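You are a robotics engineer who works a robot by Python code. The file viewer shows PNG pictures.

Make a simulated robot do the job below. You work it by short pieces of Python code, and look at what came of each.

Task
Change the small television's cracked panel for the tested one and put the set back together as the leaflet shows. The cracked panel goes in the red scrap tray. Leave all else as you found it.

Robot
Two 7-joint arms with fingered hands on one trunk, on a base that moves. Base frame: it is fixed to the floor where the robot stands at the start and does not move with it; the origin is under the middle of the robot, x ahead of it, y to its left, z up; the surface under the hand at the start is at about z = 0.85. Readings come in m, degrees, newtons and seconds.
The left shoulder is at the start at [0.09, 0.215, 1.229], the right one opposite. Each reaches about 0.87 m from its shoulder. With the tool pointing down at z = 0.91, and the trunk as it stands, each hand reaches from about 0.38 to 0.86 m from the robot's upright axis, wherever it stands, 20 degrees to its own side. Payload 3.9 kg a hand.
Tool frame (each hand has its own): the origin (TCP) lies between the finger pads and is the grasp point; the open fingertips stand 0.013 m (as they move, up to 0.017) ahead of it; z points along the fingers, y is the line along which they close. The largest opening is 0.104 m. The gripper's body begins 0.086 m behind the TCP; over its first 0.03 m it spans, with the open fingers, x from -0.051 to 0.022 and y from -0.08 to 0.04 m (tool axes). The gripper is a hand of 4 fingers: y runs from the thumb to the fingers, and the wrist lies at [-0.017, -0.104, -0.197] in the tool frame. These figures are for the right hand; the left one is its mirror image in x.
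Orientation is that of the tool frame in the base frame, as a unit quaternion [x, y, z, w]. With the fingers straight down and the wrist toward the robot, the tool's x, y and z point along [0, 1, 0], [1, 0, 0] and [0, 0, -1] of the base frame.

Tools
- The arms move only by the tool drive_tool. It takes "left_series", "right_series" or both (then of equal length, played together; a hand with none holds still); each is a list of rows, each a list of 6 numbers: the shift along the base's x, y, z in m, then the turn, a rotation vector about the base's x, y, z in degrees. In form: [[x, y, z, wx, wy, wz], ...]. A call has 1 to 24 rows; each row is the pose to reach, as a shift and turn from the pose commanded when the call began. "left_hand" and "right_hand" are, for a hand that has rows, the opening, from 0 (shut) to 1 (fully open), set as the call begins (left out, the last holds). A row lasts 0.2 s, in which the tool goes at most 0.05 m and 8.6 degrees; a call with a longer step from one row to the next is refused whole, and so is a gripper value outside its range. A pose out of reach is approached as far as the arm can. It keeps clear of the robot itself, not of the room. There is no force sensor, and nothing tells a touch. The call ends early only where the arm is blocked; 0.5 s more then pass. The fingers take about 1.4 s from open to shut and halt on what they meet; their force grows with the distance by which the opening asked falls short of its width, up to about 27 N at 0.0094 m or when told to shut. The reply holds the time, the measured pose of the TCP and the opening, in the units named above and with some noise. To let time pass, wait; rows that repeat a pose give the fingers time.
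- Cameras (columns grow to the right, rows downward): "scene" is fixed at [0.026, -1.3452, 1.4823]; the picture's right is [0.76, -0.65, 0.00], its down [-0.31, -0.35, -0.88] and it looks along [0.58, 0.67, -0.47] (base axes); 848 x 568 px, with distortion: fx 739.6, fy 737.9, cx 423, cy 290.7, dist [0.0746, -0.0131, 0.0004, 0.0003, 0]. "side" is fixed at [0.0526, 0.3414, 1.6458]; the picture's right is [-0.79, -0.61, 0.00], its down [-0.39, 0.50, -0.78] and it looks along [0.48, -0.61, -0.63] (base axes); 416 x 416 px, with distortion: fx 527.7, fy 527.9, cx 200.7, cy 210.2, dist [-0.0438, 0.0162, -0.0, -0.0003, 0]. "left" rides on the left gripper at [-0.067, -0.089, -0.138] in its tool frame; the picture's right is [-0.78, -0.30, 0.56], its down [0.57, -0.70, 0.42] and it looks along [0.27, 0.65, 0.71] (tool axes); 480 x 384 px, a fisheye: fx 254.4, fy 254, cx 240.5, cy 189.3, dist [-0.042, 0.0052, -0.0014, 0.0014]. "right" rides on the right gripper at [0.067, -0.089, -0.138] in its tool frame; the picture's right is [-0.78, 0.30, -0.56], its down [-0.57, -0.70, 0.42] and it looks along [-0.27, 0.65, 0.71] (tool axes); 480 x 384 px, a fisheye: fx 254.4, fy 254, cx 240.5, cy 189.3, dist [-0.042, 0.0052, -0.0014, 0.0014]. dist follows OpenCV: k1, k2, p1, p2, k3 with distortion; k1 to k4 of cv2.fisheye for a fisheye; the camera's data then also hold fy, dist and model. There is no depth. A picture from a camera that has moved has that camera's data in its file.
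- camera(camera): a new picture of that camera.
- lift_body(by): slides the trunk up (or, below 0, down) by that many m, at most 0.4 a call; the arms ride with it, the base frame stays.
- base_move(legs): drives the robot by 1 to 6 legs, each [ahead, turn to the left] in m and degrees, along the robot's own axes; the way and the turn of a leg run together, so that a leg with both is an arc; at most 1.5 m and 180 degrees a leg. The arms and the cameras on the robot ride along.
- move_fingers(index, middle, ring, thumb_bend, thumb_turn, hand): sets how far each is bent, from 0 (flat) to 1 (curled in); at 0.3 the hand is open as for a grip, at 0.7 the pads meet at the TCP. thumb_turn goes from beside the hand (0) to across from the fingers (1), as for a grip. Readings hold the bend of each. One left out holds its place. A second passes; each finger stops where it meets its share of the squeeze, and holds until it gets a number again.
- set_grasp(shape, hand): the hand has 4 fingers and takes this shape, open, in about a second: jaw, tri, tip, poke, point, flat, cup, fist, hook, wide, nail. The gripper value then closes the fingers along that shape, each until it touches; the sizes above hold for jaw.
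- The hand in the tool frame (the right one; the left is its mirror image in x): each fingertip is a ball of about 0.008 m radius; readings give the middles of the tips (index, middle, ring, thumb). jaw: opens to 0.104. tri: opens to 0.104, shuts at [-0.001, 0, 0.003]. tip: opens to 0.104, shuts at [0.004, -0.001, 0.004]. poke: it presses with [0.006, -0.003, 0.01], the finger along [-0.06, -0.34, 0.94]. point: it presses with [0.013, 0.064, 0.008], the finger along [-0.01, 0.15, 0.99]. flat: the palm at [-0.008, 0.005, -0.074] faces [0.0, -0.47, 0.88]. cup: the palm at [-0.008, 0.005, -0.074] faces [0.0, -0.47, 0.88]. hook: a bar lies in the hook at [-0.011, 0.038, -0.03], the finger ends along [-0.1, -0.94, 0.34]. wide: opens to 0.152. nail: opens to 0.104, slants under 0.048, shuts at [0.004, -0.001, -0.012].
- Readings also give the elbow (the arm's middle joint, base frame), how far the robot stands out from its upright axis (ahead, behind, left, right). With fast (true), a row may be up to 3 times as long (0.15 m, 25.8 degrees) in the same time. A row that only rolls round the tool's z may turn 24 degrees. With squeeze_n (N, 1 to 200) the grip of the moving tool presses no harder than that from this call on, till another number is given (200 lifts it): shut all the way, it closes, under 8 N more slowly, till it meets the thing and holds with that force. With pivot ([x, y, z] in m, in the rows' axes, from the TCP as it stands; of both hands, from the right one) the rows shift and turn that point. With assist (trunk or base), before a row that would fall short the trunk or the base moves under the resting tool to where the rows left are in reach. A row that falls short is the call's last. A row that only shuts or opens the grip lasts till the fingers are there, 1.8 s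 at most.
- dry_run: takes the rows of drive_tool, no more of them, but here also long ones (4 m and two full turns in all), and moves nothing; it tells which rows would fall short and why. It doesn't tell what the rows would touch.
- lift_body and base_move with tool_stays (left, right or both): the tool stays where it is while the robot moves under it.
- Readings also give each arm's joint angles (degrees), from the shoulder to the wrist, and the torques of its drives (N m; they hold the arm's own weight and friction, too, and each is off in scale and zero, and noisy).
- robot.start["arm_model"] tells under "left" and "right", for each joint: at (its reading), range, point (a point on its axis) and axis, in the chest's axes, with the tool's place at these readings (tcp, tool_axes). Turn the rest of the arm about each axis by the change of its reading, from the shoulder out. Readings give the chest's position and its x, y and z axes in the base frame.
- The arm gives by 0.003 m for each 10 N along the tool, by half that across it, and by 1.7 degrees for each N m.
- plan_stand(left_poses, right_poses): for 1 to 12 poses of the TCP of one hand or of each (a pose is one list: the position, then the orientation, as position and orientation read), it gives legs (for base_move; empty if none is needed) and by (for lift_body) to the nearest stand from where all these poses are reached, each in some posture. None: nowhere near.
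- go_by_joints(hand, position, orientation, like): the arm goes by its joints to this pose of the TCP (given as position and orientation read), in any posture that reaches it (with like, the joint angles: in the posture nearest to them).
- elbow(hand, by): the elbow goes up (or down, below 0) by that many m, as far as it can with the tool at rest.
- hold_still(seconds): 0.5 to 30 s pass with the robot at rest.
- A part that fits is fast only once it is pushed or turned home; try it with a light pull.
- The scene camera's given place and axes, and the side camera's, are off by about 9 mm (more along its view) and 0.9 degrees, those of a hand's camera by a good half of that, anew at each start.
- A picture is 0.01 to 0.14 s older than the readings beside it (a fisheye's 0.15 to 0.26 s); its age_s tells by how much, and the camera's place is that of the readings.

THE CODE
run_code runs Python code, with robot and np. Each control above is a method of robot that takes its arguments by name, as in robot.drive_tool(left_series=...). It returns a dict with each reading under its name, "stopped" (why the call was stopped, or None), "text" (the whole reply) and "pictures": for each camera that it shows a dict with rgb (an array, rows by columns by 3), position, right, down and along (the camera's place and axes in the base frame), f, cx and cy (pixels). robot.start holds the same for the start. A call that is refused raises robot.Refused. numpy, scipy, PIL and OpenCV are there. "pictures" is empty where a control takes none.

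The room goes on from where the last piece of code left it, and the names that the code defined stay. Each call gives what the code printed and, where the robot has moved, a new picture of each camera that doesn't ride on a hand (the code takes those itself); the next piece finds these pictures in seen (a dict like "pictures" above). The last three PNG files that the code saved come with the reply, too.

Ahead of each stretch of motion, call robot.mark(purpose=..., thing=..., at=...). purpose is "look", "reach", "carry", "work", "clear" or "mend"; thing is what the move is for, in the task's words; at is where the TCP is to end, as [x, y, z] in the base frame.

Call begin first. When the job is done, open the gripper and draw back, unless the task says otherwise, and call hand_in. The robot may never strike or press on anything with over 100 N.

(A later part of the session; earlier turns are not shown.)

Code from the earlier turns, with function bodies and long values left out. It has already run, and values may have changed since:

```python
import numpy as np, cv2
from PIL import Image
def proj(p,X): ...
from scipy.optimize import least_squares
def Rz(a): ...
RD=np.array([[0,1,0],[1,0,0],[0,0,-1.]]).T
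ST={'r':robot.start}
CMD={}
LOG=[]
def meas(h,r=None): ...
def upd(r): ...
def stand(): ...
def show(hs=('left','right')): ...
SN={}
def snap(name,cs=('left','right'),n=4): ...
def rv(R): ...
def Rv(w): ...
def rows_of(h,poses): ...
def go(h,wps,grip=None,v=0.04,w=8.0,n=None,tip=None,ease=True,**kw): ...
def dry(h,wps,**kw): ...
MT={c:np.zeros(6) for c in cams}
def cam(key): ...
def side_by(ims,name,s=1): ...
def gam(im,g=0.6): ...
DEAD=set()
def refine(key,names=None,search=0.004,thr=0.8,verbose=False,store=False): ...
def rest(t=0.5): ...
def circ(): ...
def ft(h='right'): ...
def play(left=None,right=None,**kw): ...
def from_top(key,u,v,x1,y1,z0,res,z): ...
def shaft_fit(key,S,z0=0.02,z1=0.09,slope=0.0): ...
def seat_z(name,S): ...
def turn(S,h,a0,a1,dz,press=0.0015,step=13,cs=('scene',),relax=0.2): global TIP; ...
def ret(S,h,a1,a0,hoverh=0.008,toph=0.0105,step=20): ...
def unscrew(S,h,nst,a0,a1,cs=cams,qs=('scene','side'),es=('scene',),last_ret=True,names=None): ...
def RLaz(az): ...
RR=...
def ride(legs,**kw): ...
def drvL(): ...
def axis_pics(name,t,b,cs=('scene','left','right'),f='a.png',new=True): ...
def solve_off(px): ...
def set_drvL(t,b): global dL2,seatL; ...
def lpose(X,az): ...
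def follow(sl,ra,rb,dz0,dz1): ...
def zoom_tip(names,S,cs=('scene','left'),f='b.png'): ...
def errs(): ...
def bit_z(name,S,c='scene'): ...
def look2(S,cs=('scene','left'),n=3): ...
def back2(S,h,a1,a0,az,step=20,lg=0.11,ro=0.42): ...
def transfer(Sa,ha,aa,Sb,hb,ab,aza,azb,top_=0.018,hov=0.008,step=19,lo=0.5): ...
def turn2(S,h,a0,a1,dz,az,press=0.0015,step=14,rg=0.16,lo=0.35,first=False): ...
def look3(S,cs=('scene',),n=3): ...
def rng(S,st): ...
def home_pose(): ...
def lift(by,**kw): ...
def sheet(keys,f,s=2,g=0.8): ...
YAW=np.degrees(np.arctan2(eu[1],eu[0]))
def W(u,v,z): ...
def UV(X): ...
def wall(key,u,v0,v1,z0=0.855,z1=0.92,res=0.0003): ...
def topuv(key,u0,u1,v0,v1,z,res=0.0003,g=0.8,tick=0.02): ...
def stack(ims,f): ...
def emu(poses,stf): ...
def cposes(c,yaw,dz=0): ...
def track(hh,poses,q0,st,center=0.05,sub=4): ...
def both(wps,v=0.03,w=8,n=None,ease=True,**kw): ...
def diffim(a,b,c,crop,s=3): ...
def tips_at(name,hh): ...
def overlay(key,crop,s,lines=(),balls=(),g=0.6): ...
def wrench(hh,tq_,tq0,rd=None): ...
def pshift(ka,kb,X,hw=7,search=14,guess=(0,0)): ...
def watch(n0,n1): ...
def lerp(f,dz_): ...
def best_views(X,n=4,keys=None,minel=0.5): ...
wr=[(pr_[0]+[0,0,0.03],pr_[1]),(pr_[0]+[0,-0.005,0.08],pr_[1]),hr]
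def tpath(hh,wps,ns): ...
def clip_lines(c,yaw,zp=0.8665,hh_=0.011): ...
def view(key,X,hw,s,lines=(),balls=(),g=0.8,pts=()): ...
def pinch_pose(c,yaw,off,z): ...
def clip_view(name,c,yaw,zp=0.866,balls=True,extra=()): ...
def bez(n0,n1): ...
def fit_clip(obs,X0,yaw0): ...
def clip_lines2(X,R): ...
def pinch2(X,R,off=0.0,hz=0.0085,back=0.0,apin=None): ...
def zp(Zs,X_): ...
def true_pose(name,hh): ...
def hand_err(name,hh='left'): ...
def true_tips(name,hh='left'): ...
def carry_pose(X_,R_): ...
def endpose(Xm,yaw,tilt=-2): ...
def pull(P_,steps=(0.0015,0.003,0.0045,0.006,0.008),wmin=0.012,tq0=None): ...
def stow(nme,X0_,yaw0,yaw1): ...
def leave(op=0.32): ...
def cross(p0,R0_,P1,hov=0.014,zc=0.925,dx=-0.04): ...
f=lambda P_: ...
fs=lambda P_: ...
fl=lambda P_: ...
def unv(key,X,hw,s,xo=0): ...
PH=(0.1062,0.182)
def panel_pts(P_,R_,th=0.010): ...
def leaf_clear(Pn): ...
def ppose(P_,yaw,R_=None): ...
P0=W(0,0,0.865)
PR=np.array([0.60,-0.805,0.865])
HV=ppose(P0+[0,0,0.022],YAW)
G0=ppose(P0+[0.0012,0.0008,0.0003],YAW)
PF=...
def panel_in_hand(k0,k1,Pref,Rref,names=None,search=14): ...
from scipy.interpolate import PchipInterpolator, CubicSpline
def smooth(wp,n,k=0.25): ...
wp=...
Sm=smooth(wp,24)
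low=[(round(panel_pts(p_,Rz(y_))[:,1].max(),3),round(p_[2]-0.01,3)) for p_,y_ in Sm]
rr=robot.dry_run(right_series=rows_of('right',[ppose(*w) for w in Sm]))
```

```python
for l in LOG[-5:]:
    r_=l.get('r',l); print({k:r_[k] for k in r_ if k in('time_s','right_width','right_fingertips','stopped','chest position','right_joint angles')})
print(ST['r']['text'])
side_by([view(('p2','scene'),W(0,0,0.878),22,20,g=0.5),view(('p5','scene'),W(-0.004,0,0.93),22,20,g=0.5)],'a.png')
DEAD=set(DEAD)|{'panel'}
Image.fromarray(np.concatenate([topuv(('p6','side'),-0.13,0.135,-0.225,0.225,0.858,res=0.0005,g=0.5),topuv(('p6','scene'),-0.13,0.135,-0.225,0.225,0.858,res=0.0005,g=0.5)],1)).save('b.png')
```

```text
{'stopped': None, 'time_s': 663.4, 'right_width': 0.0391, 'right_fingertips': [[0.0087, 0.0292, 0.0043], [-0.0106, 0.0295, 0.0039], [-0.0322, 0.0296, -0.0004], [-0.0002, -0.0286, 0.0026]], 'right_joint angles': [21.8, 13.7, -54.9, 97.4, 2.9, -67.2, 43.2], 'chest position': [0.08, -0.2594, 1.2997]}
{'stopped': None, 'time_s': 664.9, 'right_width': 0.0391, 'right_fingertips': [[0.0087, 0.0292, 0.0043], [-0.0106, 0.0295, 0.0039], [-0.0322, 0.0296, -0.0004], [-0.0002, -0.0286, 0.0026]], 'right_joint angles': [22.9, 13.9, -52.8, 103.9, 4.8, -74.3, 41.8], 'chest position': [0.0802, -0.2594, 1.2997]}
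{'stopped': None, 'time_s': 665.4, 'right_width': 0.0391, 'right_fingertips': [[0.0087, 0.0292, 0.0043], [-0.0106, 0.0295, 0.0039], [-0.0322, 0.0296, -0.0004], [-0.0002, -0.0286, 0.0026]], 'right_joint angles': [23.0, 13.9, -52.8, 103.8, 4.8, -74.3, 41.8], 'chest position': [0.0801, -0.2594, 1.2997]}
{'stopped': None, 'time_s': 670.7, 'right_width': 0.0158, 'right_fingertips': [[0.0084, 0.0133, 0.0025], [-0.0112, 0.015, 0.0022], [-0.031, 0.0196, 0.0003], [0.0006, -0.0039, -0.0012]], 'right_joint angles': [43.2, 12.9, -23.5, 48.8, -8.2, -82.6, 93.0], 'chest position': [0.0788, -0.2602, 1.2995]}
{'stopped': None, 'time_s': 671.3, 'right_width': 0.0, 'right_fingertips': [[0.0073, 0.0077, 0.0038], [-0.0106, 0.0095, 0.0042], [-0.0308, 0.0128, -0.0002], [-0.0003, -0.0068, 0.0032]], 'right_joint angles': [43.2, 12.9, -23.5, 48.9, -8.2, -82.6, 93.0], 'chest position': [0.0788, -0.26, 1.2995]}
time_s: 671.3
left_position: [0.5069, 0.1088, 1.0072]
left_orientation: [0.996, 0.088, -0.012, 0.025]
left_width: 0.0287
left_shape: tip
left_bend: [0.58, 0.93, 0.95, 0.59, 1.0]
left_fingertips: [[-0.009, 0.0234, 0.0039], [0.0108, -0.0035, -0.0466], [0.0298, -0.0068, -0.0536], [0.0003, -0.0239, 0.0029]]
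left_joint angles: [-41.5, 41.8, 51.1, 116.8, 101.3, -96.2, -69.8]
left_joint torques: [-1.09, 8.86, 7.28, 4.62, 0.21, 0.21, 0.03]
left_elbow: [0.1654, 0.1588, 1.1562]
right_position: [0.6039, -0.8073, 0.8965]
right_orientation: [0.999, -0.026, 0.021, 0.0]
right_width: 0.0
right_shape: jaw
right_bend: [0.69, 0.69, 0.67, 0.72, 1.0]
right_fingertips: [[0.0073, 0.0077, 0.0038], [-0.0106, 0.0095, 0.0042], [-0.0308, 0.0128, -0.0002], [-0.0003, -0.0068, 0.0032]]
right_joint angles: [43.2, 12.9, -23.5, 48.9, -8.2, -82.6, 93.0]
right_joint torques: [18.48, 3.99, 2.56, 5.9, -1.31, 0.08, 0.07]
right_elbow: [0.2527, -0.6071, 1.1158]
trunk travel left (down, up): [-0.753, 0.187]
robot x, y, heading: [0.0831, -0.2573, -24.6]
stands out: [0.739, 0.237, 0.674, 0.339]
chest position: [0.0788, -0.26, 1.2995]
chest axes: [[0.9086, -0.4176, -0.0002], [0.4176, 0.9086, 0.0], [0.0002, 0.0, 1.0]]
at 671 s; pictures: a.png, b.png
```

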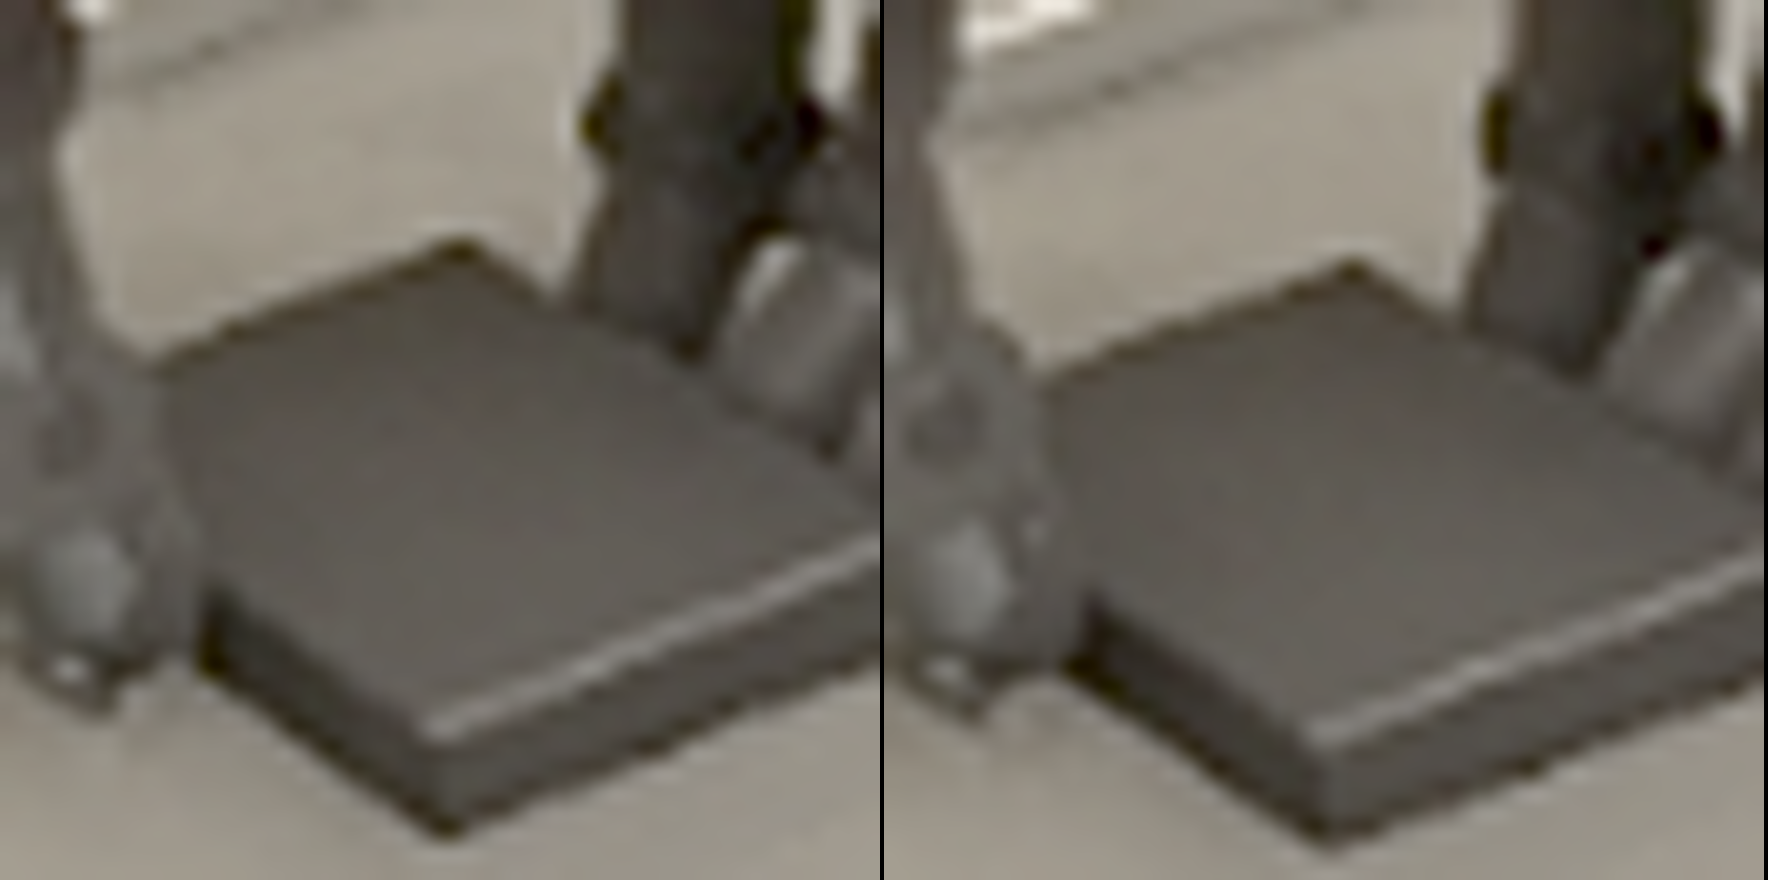

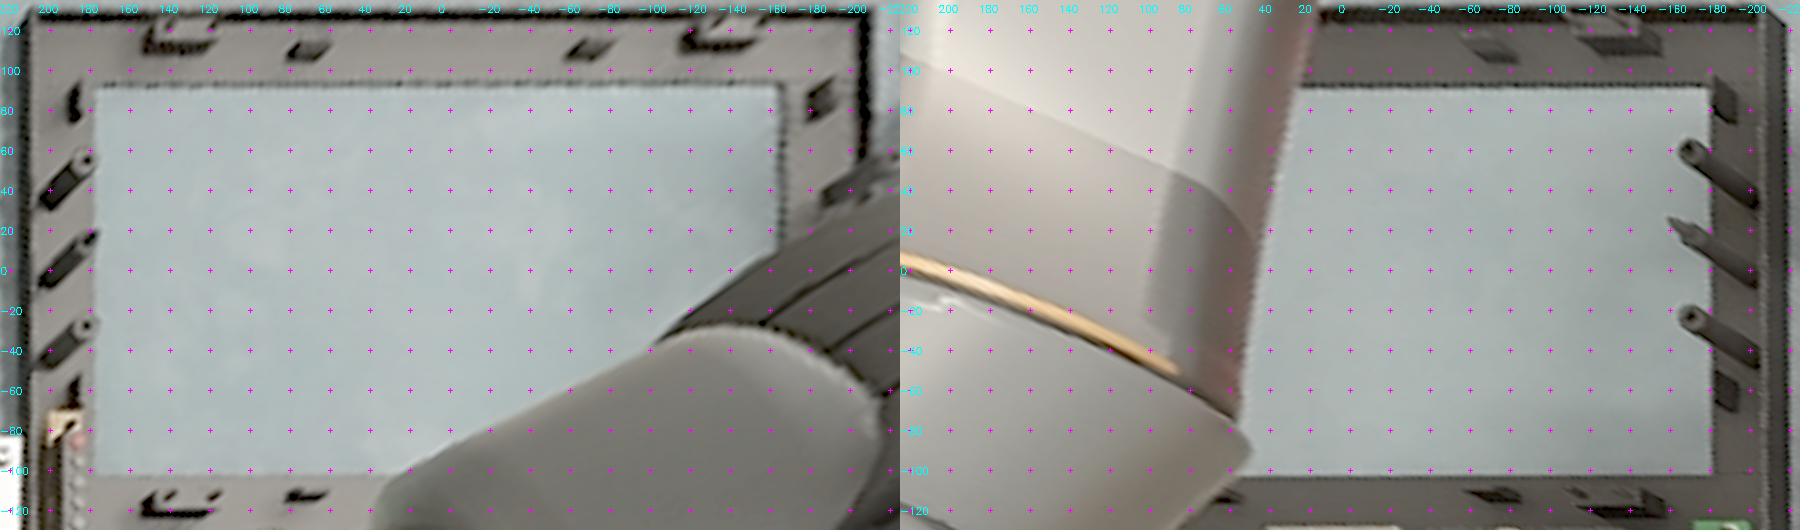

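```python
def tips_w(rd,hh):
    p_,R_=meas(hh,rd); return np.array(rd[hh+'_fingertips'])@R_.T+p_
cand=[]
for k in SN:
    if k[1] not in('left','right','scene','side') or 'rd' not in SN[k]: continue
    for hh in('left','right'):
        if hh==k[1] or hh+'_fingertips' not in SN[k]['rd']: continue
        p=cam(k) if k[1] in MT else SN[k]; T_=tips_w(SN[k]['rd'],hh); m=T_[[0,3]].mean(0); d=m-p['position']; n=np.linalg.norm(d)
        if d@p['along']/n<0.5: continue
        u=proj(p,m)[0]
        if not(20<u[0]<p['rgb'].shape[1]-20 and 20<u[1]<p['rgb'].shape[0]-20): continue
        R_=meas(hh,SN[k]['rd'])[1]; cand.append((round(n/p['f']*1e3,2),k,hh,round(abs(d@R_[:,0])/n,2),SN[k]['rd'][hh+'_shape'],SN[k]['rd'][hh+'_width']))
cand.sort(key=lambda t:t[0]/(t[3]+0.05)); 
for t in cand[:25]: print(t)
ims=[]
for t in (cand[0],cand[6],cand[14]):
    T_=tips_w(SN[t[1]]['rd'],t[2]); ims.append(view(t[1],T_[[0,3]].mean(0),50,6,g=0.5,balls=T_[[0,3]]))
side_by(ims,'a.png')
T_=true_tips('p6','right'); T1=true_tips('p1','right')
side_by([view(('p6','right'),T_[3],45,9,g=0.45),view(('p1','right'),T1[3],40,10,g=0.4,balls=T1[[3]])],'b.png')
```

```text
(np.float64(0.65), ('g23', 'left'), 'right', np.float64(0.97), 'tri', 0.0246)
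(np.float64(0.65), ('g22', 'left'), 'right', np.float64(0.96), 'tri', 0.0222)
(np.float64(0.64), ('h55', 'left'), 'right', np.float64(0.94), 'tri', 0.0242)
(np.float64(0.65), ('h53', 'left'), 'right', np.float64(0.93), 'tri', 0.0234)
(np.float64(0.65), ('g18', 'left'), 'right', np.float64(0.93), 'tri', 0.0234)
(np.float64(0.65), ('h57', 'left'), 'right', np.float64(0.93), 'tri', 0.0244)
(np.float64(0.65), ('h59', 'left'), 'right', np.float64(0.93), 'tri', 0.0234)
(np.float64(0.65), ('g20', 'left'), 'right', np.float64(0.93), 'tri', 0.0234)
(np.float64(0.65), ('h61', 'left'), 'right', np.float64(0.93), 'tri', 0.0254)
(np.float64(0.63), ('g7', 'right'), 'left', np.float64(0.88), 'tri', 0.044)
(np.float64(0.7), ('h34', 'left'), 'right', np.float64(0.98), 'tri', 0.0235)
(np.float64(0.7), ('h40', 'left'), 'right', np.float64(0.97), 'tri', 0.0214)
(np.float64(0.7), ('h43', 'left'), 'right', np.float64(0.97), 'tri', 0.0214)
(np.float64(0.71), ('h37', 'left'), 'right', np.float64(0.97), 'tri', 0.0227)
(np.float64(0.68), ('h3', 'left'), 'right', np.float64(0.84), 'tri', 0.0217)
(np.float64(0.71), ('h4', 'left'), 'right', np.float64(0.86), 'tri', 0.022)
(np.float64(0.71), ('h10', 'left'), 'right', np.float64(0.86), 'tri', 0.0214)
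(np.float64(0.71), ('h5', 'left'), 'right', np.float64(0.84), 'tri', 0.022)
(np.float64(0.8), ('s10', 'right'), 'left', np.float64(0.89), 'tri', 0.0187)
(np.float64(0.81), ('g20', 'right'), 'left', np.float64(0.88), 'tri', 0.0339)
(np.float64(0.81), ('g18', 'right'), 'left', np.float64(0.87), 'tri', 0.0329)
(np.float64(0.81), ('g22', 'right'), 'left', np.float64(0.86), 'tri', 0.0376)
(np.float64(0.91), ('s6', 'scene'), 'right', np.float64(0.95), 'jaw', 0.1038)
(np.float64(0.59), ('s9', 'left'), 'right', np.float64(0.59), 'tri', 0.0596)
(np.float64(0.92), ('g26', 'scene'), 'right', np.float64(0.93), 'tri', 0.0622)
at 671 s; pictures: a.png, b.png
```

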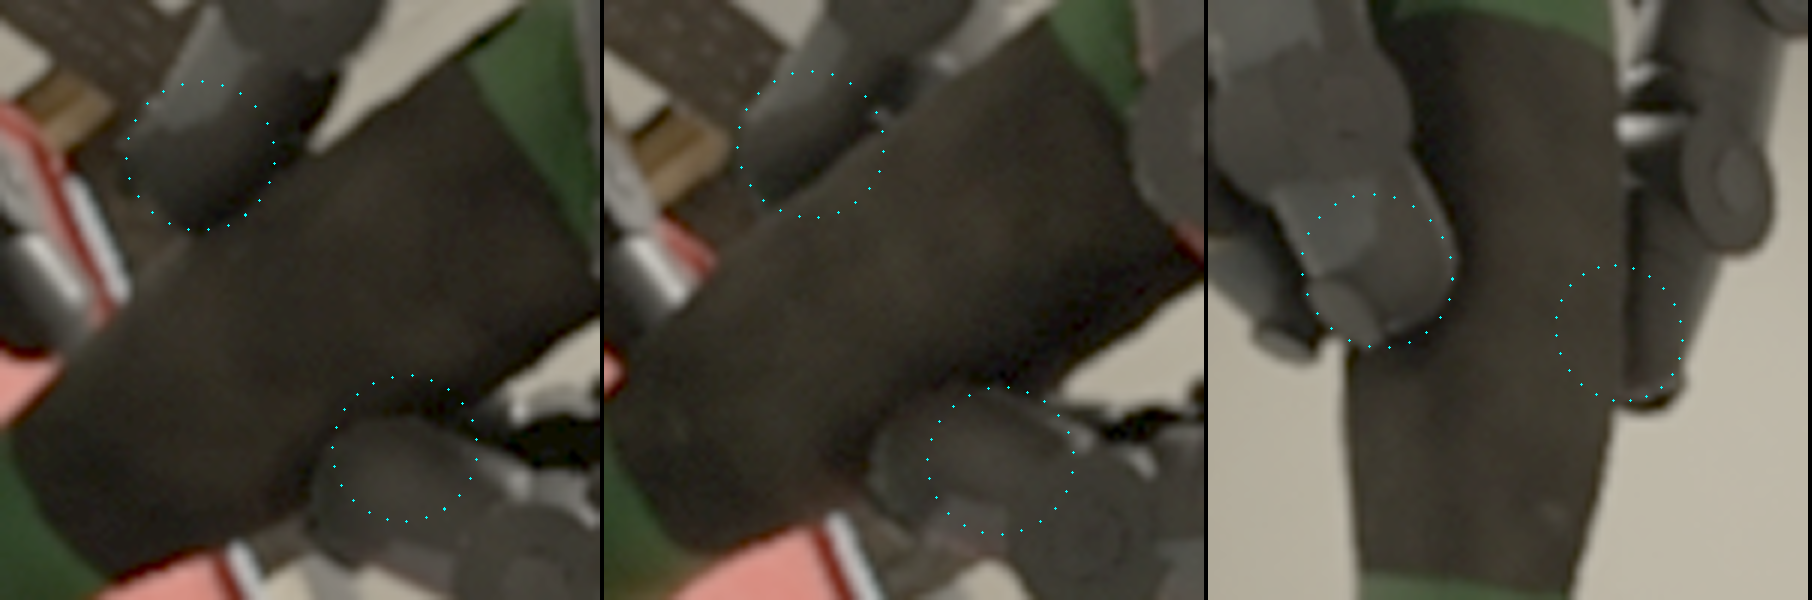

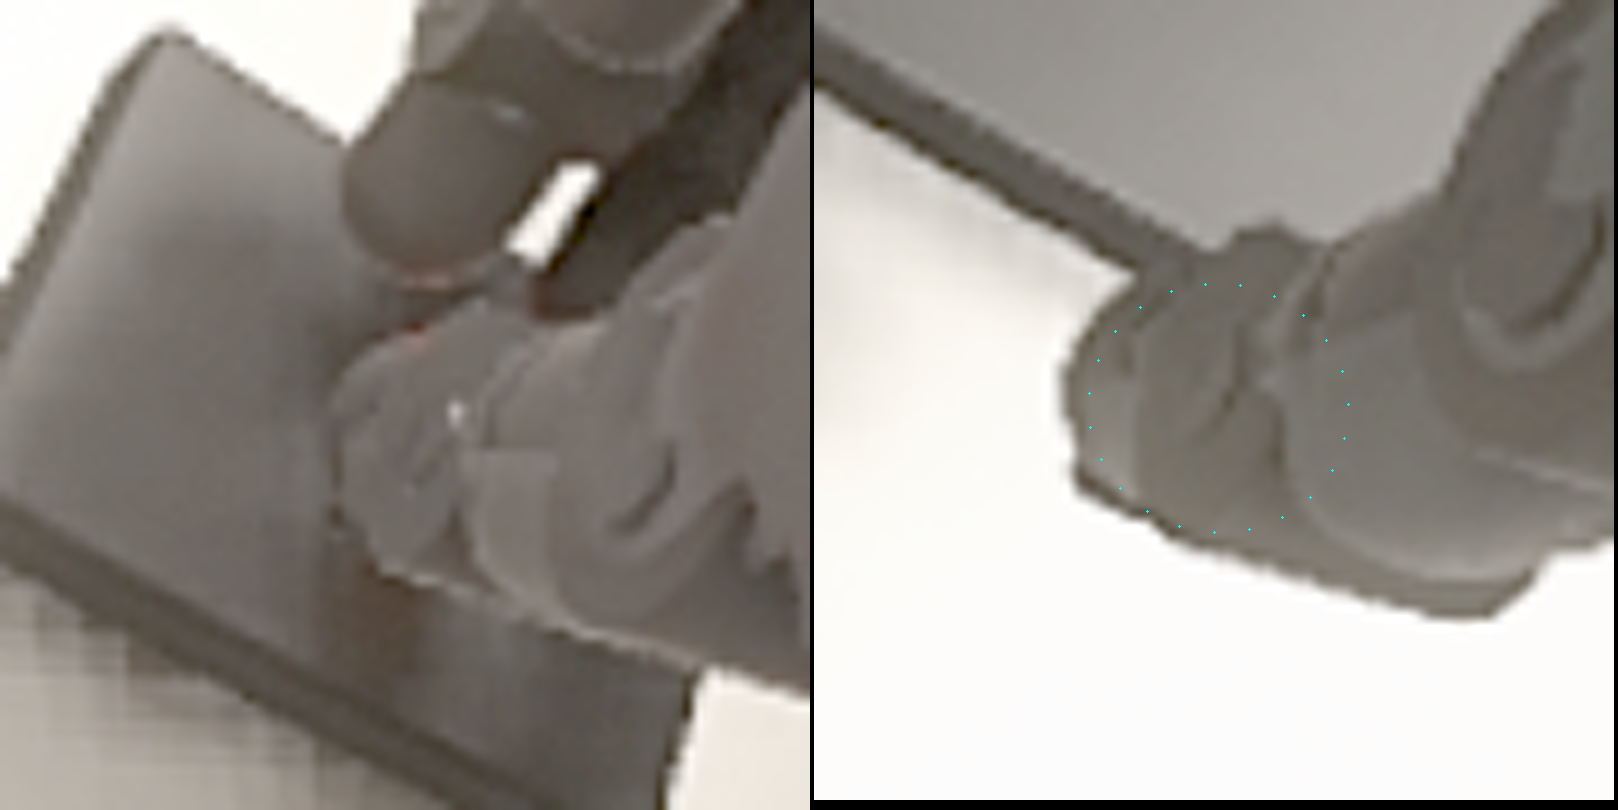

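```python
TY=86.8; TP=np.array([0.7198,-0.0384,0.8745])
RW=(np.array([0.541,-0.667,0.925]),Rz(-2)@RD)
PGR=(Rz(-90)@RD).T.copy(); PGp=np.array([0.001,0,0.012])
wpT=[(TP+[0,0,0.030],TY),((0.705,-0.015,0.905),TY-15),((0.695,0.005,0.905),TY-35),((0.675,-0.005,0.905),TY-55),((0.635,-0.04,0.905),TY-72),((0.607,-0.10,0.905),TY-84),((0.598,-0.20,0.905),YAW),((0.585,-0.33,0.905),YAW),(P0+[0,0,0.038],YAW)]
Sm=smooth(wpT,48,0.15)
print('leaflet',np.round(min(leaf_clear(panel_pts(p_,Rz(y_))) for p_,y_ in Sm),3),'xmin over chassis',np.round(min(min([q[0] for q in panel_pts(p_,Rz(y_)) if q[1]>-0.16]) for p_,y_ in Sm[:44]),3))
HV=ppose(TP+[0,0,0.025],TY)
r=dry('left',[HV,ppose(TP,TY)]+[ppose(*w) for w in wpT]+[ppose(P0,YAW)])
for t_ in track('left',[CMD['left'],HV,ppose(TP,TY)]+[ppose(*w) for w in wpT]+[ppose(P0,YAW)],ST['r']['left_joint angles'],stand()): print(t_)
pR,RR=CMD['right']
wr=[(pR+[0,0,0.025],RR),(np.array([0.57,-0.75,0.945]),Rz(-55)@RD),RW]
r=dry('right',wr)
```

```text
Traceback (most recent call last):
  File "code198", line 6, in <module>
    print('leaflet',np.round(min(leaf_clear(panel_pts(p_,Rz(y_))) for p_,y_ in Sm),3),'xmin over chassis',np.round(min(min([q[0] for q in panel_pts(p_,Rz(y_)) if q[1]>-0.16]) for p_,y_ in Sm[:44]),3))
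                                                                                                                   ~~~^^^^^^^^^^^^^^^^^^^^^^^^^^^^^^^^^^^^^^^^^^^^^^^^^^^^^^^^^^^^^^^^^^^^^^^^^^^^^^
  File "code198", line 6, in <genexpr>
    print('leaflet',np.round(min(leaf_clear(panel_pts(p_,Rz(y_))) for p_,y_ in Sm),3),'xmin over chassis',np.round(min(min([q[0] for q in panel_pts(p_,Rz(y_)) if q[1]>-0.16]) for p_,y_ in Sm[:44]),3))
                                                                                                                       ~~~^^^^^^^^^^^^^^^^^^^^^^^^^^^^^^^^^^^^^^^^^^^^^^^^^^^^
ValueError: min() iterable argument is empty
at 671 s; pictures: none, as the robot has not moved
```

```python
print('leaflet',np.round(min(leaf_clear(panel_pts(p_,Rz(y_))) for p_,y_ in Sm),3),'xmin over chassis',np.round(min(min([q[0] for q in panel_pts(p_,Rz(y_)) if q[1]>-0.16]+[9]) for p_,y_ in Sm),3))
HV=ppose(TP+[0,0,0.025],TY)
r=dry('left',[HV,ppose(TP,TY)]+[ppose(*w) for w in wpT]+[ppose(P0,YAW)])
for t_ in track('left',[CMD['left'],HV,ppose(TP,TY)]+[ppose(*w) for w in wpT]+[ppose(P0,YAW)],ST['r']['left_joint angles'],stand()): print(t_)
pR,RR=CMD['right']
wr=[(pR+[0,0,0.025],RR),(np.array([0.57,-0.75,0.945]),Rz(-55)@RD),RW]
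r=dry('right',wr)
print(rv(HV[1]@RD.T))
```

```text
leaflet 0.0 xmin over chassis 0.483
every row is in reach
left fingertips at the last pose, as now bent (base frame): [[0.559, -0.433, 0.872], [0.58, -0.407, 0.922], [0.599, -0.404, 0.93], [0.569, -0.387, 0.873]]
([-42, 42, 51, 117, 101, -96, -69], np.float64(0.0), [0.16, 0.16, 1.16])
([-10, 32, 7, 109, 18, -67, 25], np.float64(0.0), [0.28, 0.06, 1.05])
([-10, 31, 6, 106, 17, -63, 25], np.float64(0.0), [0.28, 0.06, 1.05])
([-10, 33, 7, 110, 19, -67, 26], np.float64(0.0), [0.28, 0.07, 1.06])
([-16, 39, 11, 111, 37, -61, 8], np.float64(0.0), [0.27, 0.1, 1.08])
([-18, 47, 15, 107, 61, -60, -18], np.float64(0.0), [0.27, 0.13, 1.11])
([-18, 51, 16, 105, 77, -65, -41], np.float64(0.0), [0.28, 0.14, 1.13])
([-20, 53, 14, 110, 84, -70, -53], np.float64(0.0), [0.28, 0.15, 1.14])
([-17, 55, 7, 115, 84, -71, -55], np.float64(0.0), [0.3, 0.15, 1.14])
([-5, 53, -9, 118, 77, -68, -44], np.float64(0.0), [0.34, 0.12, 1.12])
([11, 44, -27, 116, 62, -67, -28], np.float64(0.0), [0.39, 0.05, 1.09])
([20, 36, -37, 110, 54, -66, -20], np.float64(0.0), [0.41, -0.0, 1.08])
([19, 35, -40, 106, 53, -61, -23], np.float64(0.0), [0.41, -0.01, 1.08])
every row is in reach
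right fingertips at the last pose, as now bent (base frame): [[0.548, -0.66, 0.921], [0.549, -0.678, 0.921], [0.552, -0.698, 0.925], [0.533, -0.666, 0.922]]
[ 0.   0.  -3.2]
at 671 s; pictures: scene, side
```

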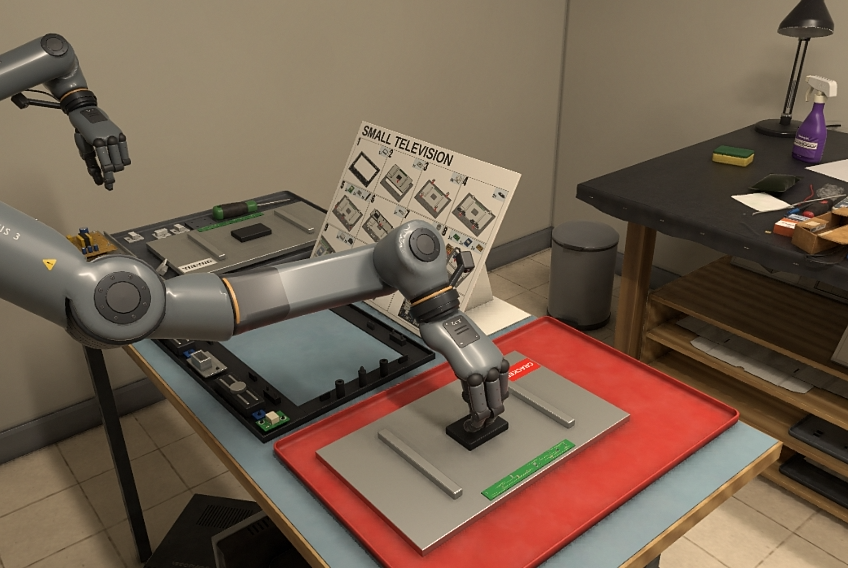

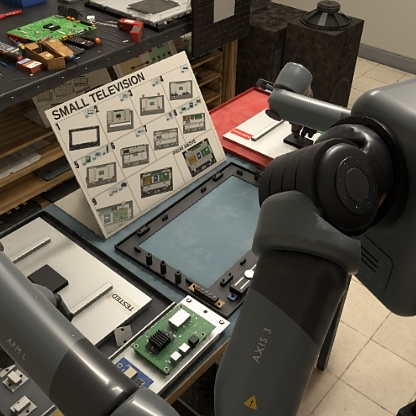

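```python
for i,(p_,y_) in enumerate(Sm):
    Q_=panel_pts(p_,Rz(y_)); d=[leaf_clear(q[None]) for q in Q_]; j=int(np.argmin(d))
    if d[j]<0.025: print(i,np.round(p_,3),round(y_),round(d[j],3),np.round(Q_[j],3))
robot.mark(purpose='clear',thing='cracked panel',at=[float(v) for v in RW[0]])
r=go('right',wr,grip=0.5,v=0.03,w=7.5,quiet=True)
robot.mark(purpose='reach',thing='tested panel',at=[float(v) for v in ppose(TP,TY)[0]])
upd(robot.set_grasp(shape='tri',hand='left'))
r=go('left',[ppose(TP+[-0.03,0.02,0.075],TY-12),ppose(TP+[0,0,0.04],TY),HV],grip=0.78,v=0.035,w=7.5,squeeze_n=200,quiet=True); rest(); errs(); ft('left'); show()
snap('p7',cs=('right','left','scene','side'))
for h_ in('left','right'): refine(('p7',h_),verbose=True)
side_by([gam(cam(k)['rgb'],0.6) for k in(('p7','left'),('p7','right'))],'b.png',2)
```

```text
10 [0.696 0.005 0.905] 53 0.023 [ 0.778 -0.189  0.895]
11 [0.693 0.005 0.905] 49 0.016 [ 0.76  -0.195  0.895]
12 [0.689 0.003 0.905] 44 0.02 [ 0.739 -0.201  0.895]
19 [ 0.64  -0.034  0.905] 17 0.022 [ 0.751 -0.19   0.895]
20 [ 0.633 -0.043  0.905] 14 0.013 [ 0.75  -0.201  0.895]
21 [ 0.626 -0.054  0.905] 11 0.0 [ 0.765 -0.212  0.895]
22 [ 0.619 -0.066  0.905] 8 0.008 [ 0.75  -0.231  0.895]
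23 [ 0.613 -0.079  0.905] 5 0.019 [ 0.736 -0.25   0.895]
left err [-1.7 -0.2 -3.4] rot [ 0.1 -0.5 -0.4] w 0.0807  right err [-2.1  0.8 -1.5] rot [-0.1 -0.2 -0.3] w 0.0517  
[[-10.5, 49.4, 4.4], [10.2, 48.8, 4.0], [29.8, -6.8, -53.6], [-0.1, -49.2, 3.0]] [0.39, 0.38, 0.95, 0.39, 0.99] 0.0807
left [ 0.718  -0.0396  0.9081] w 0.0807 q [-10.4, 32.0, 6.3, 109.0, 17.9, -65.3, 25.2]  err mm [-1.7 -0.2 -3.4] deg [ 0.15 -0.49 -0.36]
right [ 0.5389 -0.6662  0.9235] w 0.0517 q [16.7, 36.4, -29.2, 105.2, 30.0, -63.3, 17.0]  err mm [-2.1  0.8 -1.5] deg [-0.09 -0.24 -0.27]
t 678.9 stand [  0.0788  -0.2593 -24.6891   1.3009]
('p7', 'left') 6 [ 1.4 -0.3 -1.4] [ 0.14 -0.01  0.03] med 0.28
('p7', 'right') 3 [ 0.2 -0.5 -0.3] [-0.01 -0.   -0.05] med 0.14
at 679 s; pictures: scene, side, b.png
```

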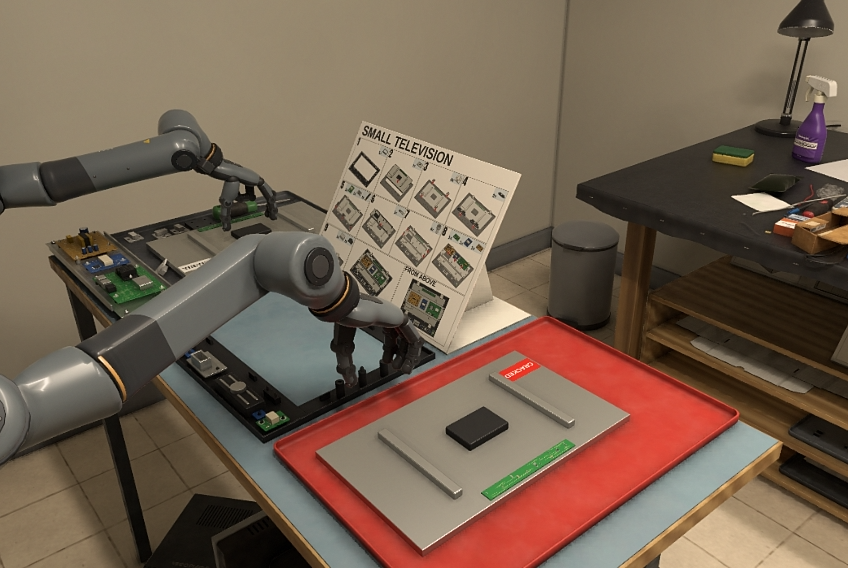

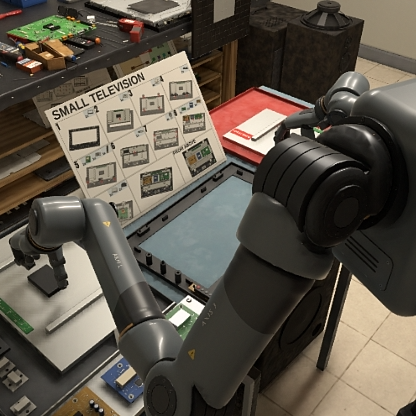

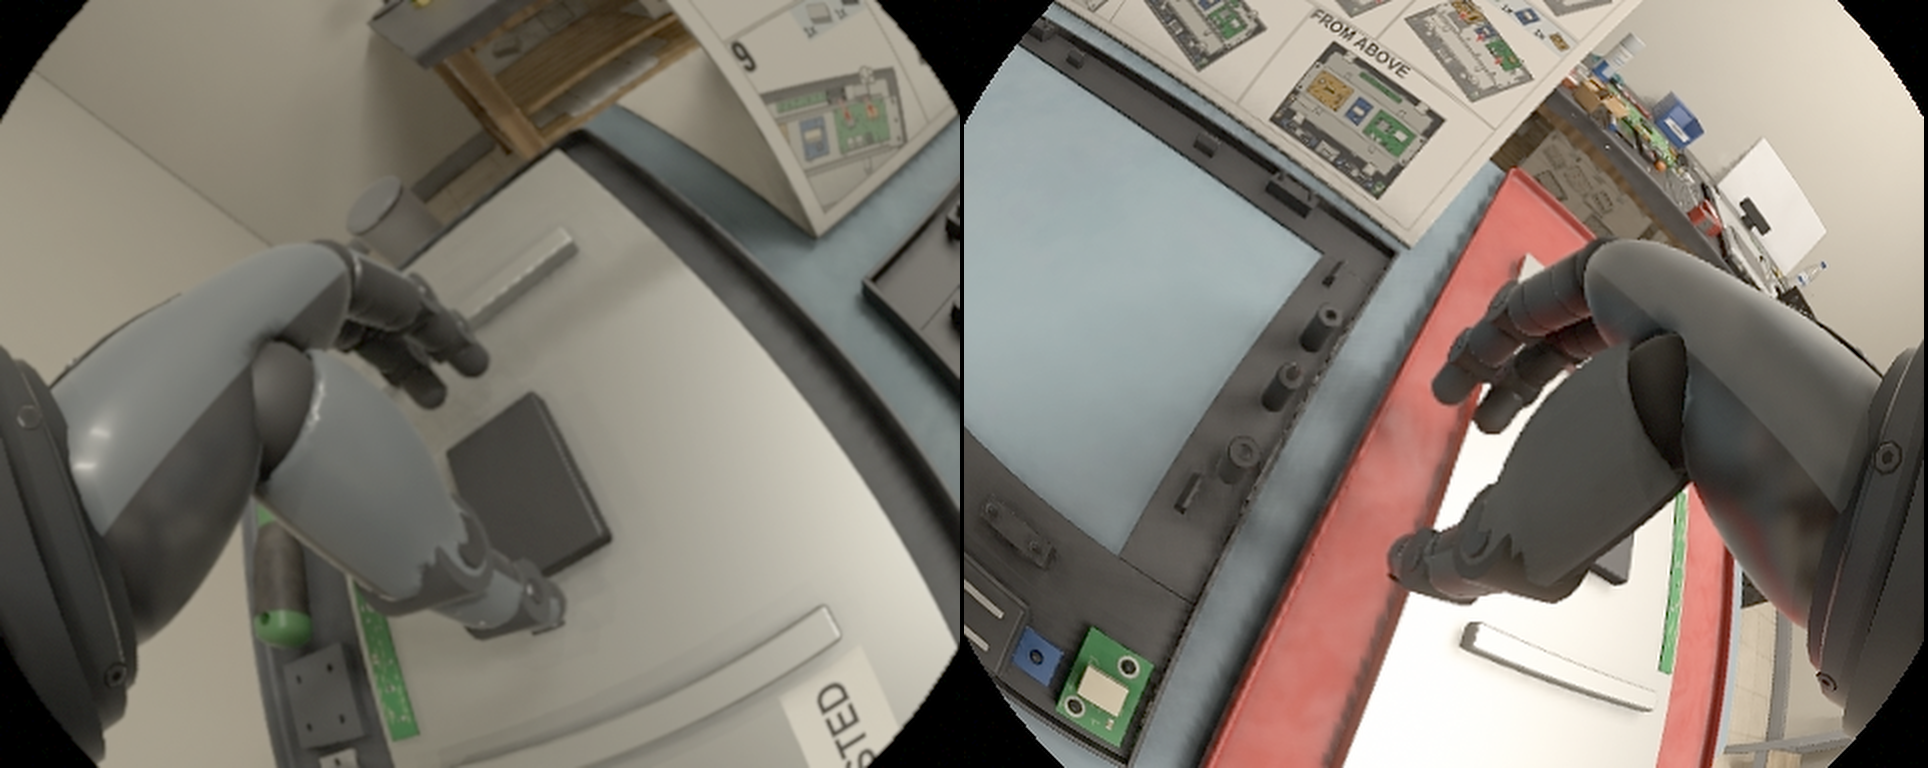

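```python
snap('p7',cs=('right',),n=10); refine(('p7','right'),verbose=True)
k=('p7','right')
ims=[view(k,X,22,13,g=0.4) for X in(W(-0.07,-0.186,0.858),W(0.07,-0.186,0.858),W(0.11,-0.07,0.858))]
side_by(ims,'a.png')
ims=[view(k,X,36,12,g=0.4) for X in(W(-0.1162,-0.135,0.862),W(0.1162,-0.135,0.862))]
side_by(ims,'b.png')
ims=[view(('p7','scene'),X,22,13,g=0.4) for X in(W(-0.11,-0.07,0.858),W(-0.07,-0.186,0.858))]+[view(('p6','side'),W(0.07,0.186,0.858),22,13,g=0.4)]
side_by(ims,'c.png')
```

```text
('p7', 'right') 3 [ 0.2 -0.5 -0.3] [-0.01 -0.   -0.05] med 0.14
at 679 s; pictures: a.png, b.png, c.png
```

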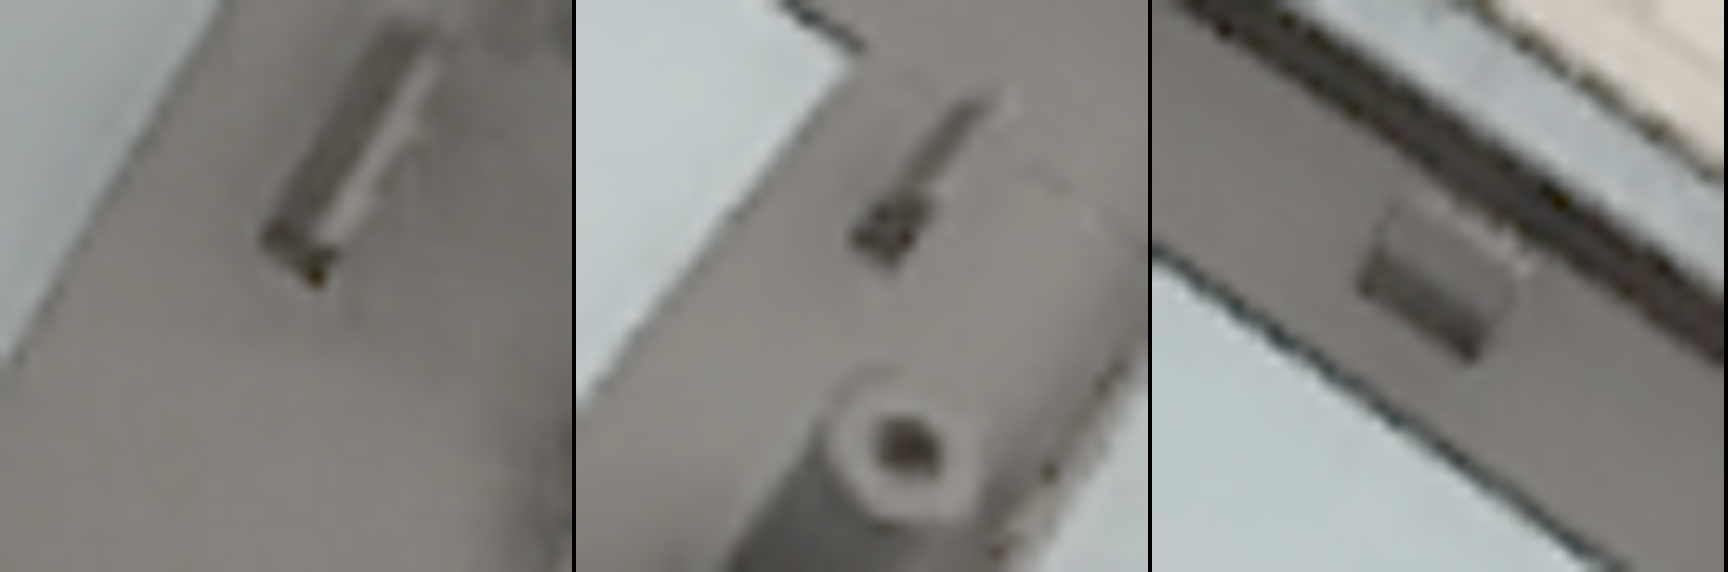

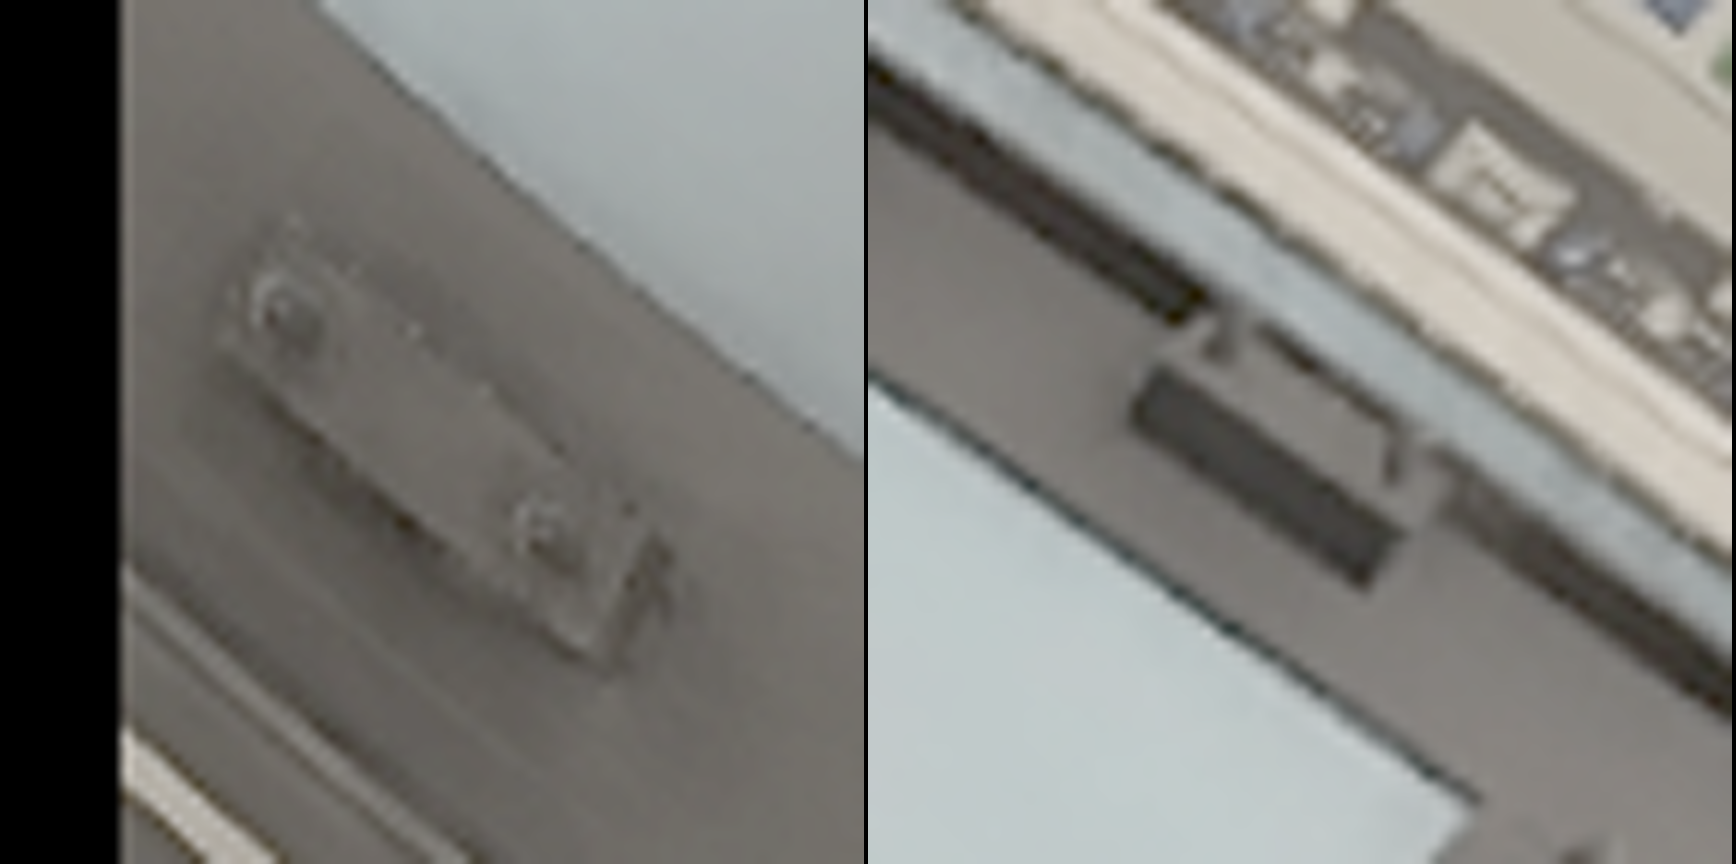

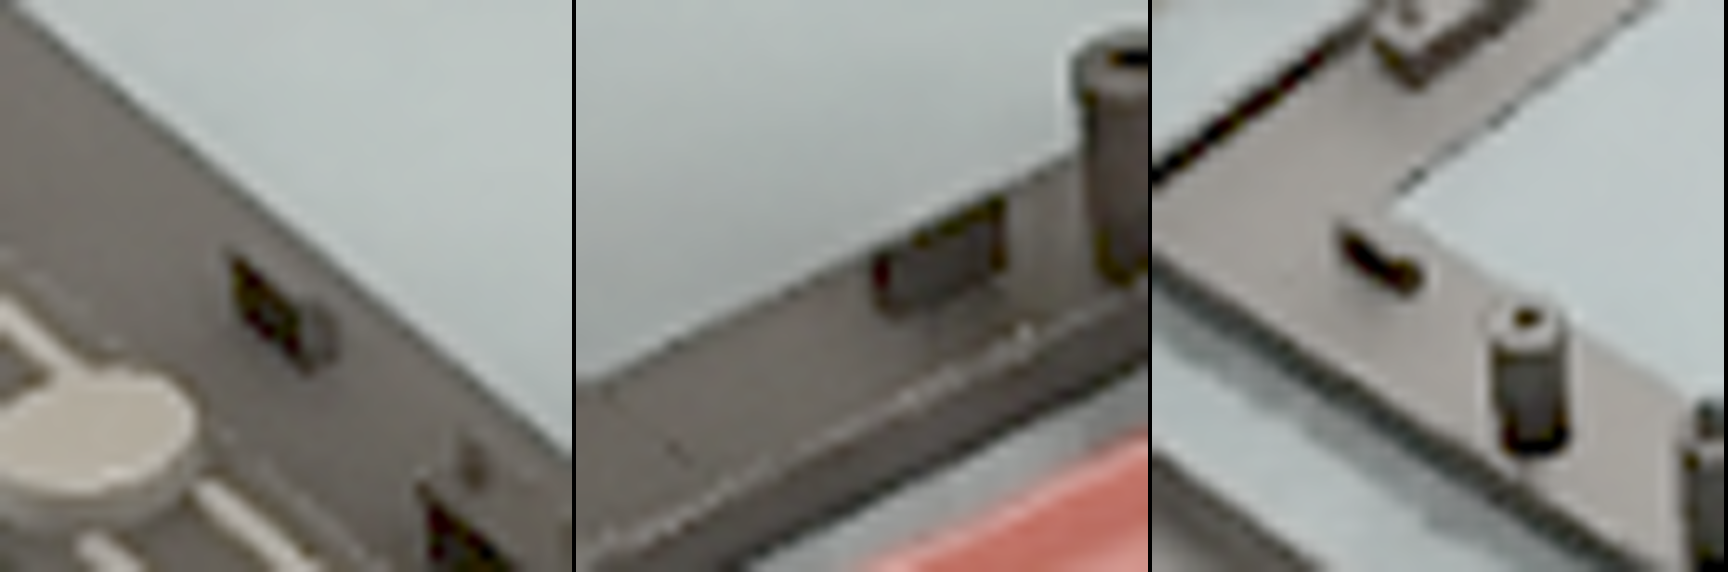

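```python
def rect(a0,a1,b0,b1,z,n=14): Q=[(a0,b0,z),(a1,b0,z),(a1,b1,z),(a0,b1,z)]; return [(np.array(Q[i]),np.array(Q[(i+1)%4]),n) for i in range(4)]
PM=rect(-PH[0],PH[0],-PH[1],PH[1],0,40)+rect(-.023,.023,-.034,.034,0.0092)+rect(-.023,.023,-.034,.034,0,8)+rect(-.075,.075,.094,.106,0.009)+rect(-.075,.075,-.106,-.094,0.009)
def plines(P_,R_): return [(P_+R_@a_,P_+R_@b_,n) for a_,b_,n in PM]
k=('p7','left'); snap('p7',cs=('left',),n=10); refine(k,verbose=True)
L=plines(TP,Rz(TY))
Image.fromarray(view(k,TP+[0,-0.03,0.005],150,5,lines=L,g=0.7,balls=true_tips('p7')[[0,1,3]])).save('a.png')
print(np.round(proj(cam(k),TP+[0,-0.03,0.005])[0])-150, hand_err('p7'))
```

```text
('p7', 'left') 6 [ 1.3 -0.3 -1.3] [ 0.12 -0.01  0.02] med 0.3
[141.  73.] [-0.00040377 -0.00016903 -0.00455813]
at 679 s; pictures: a.png
```

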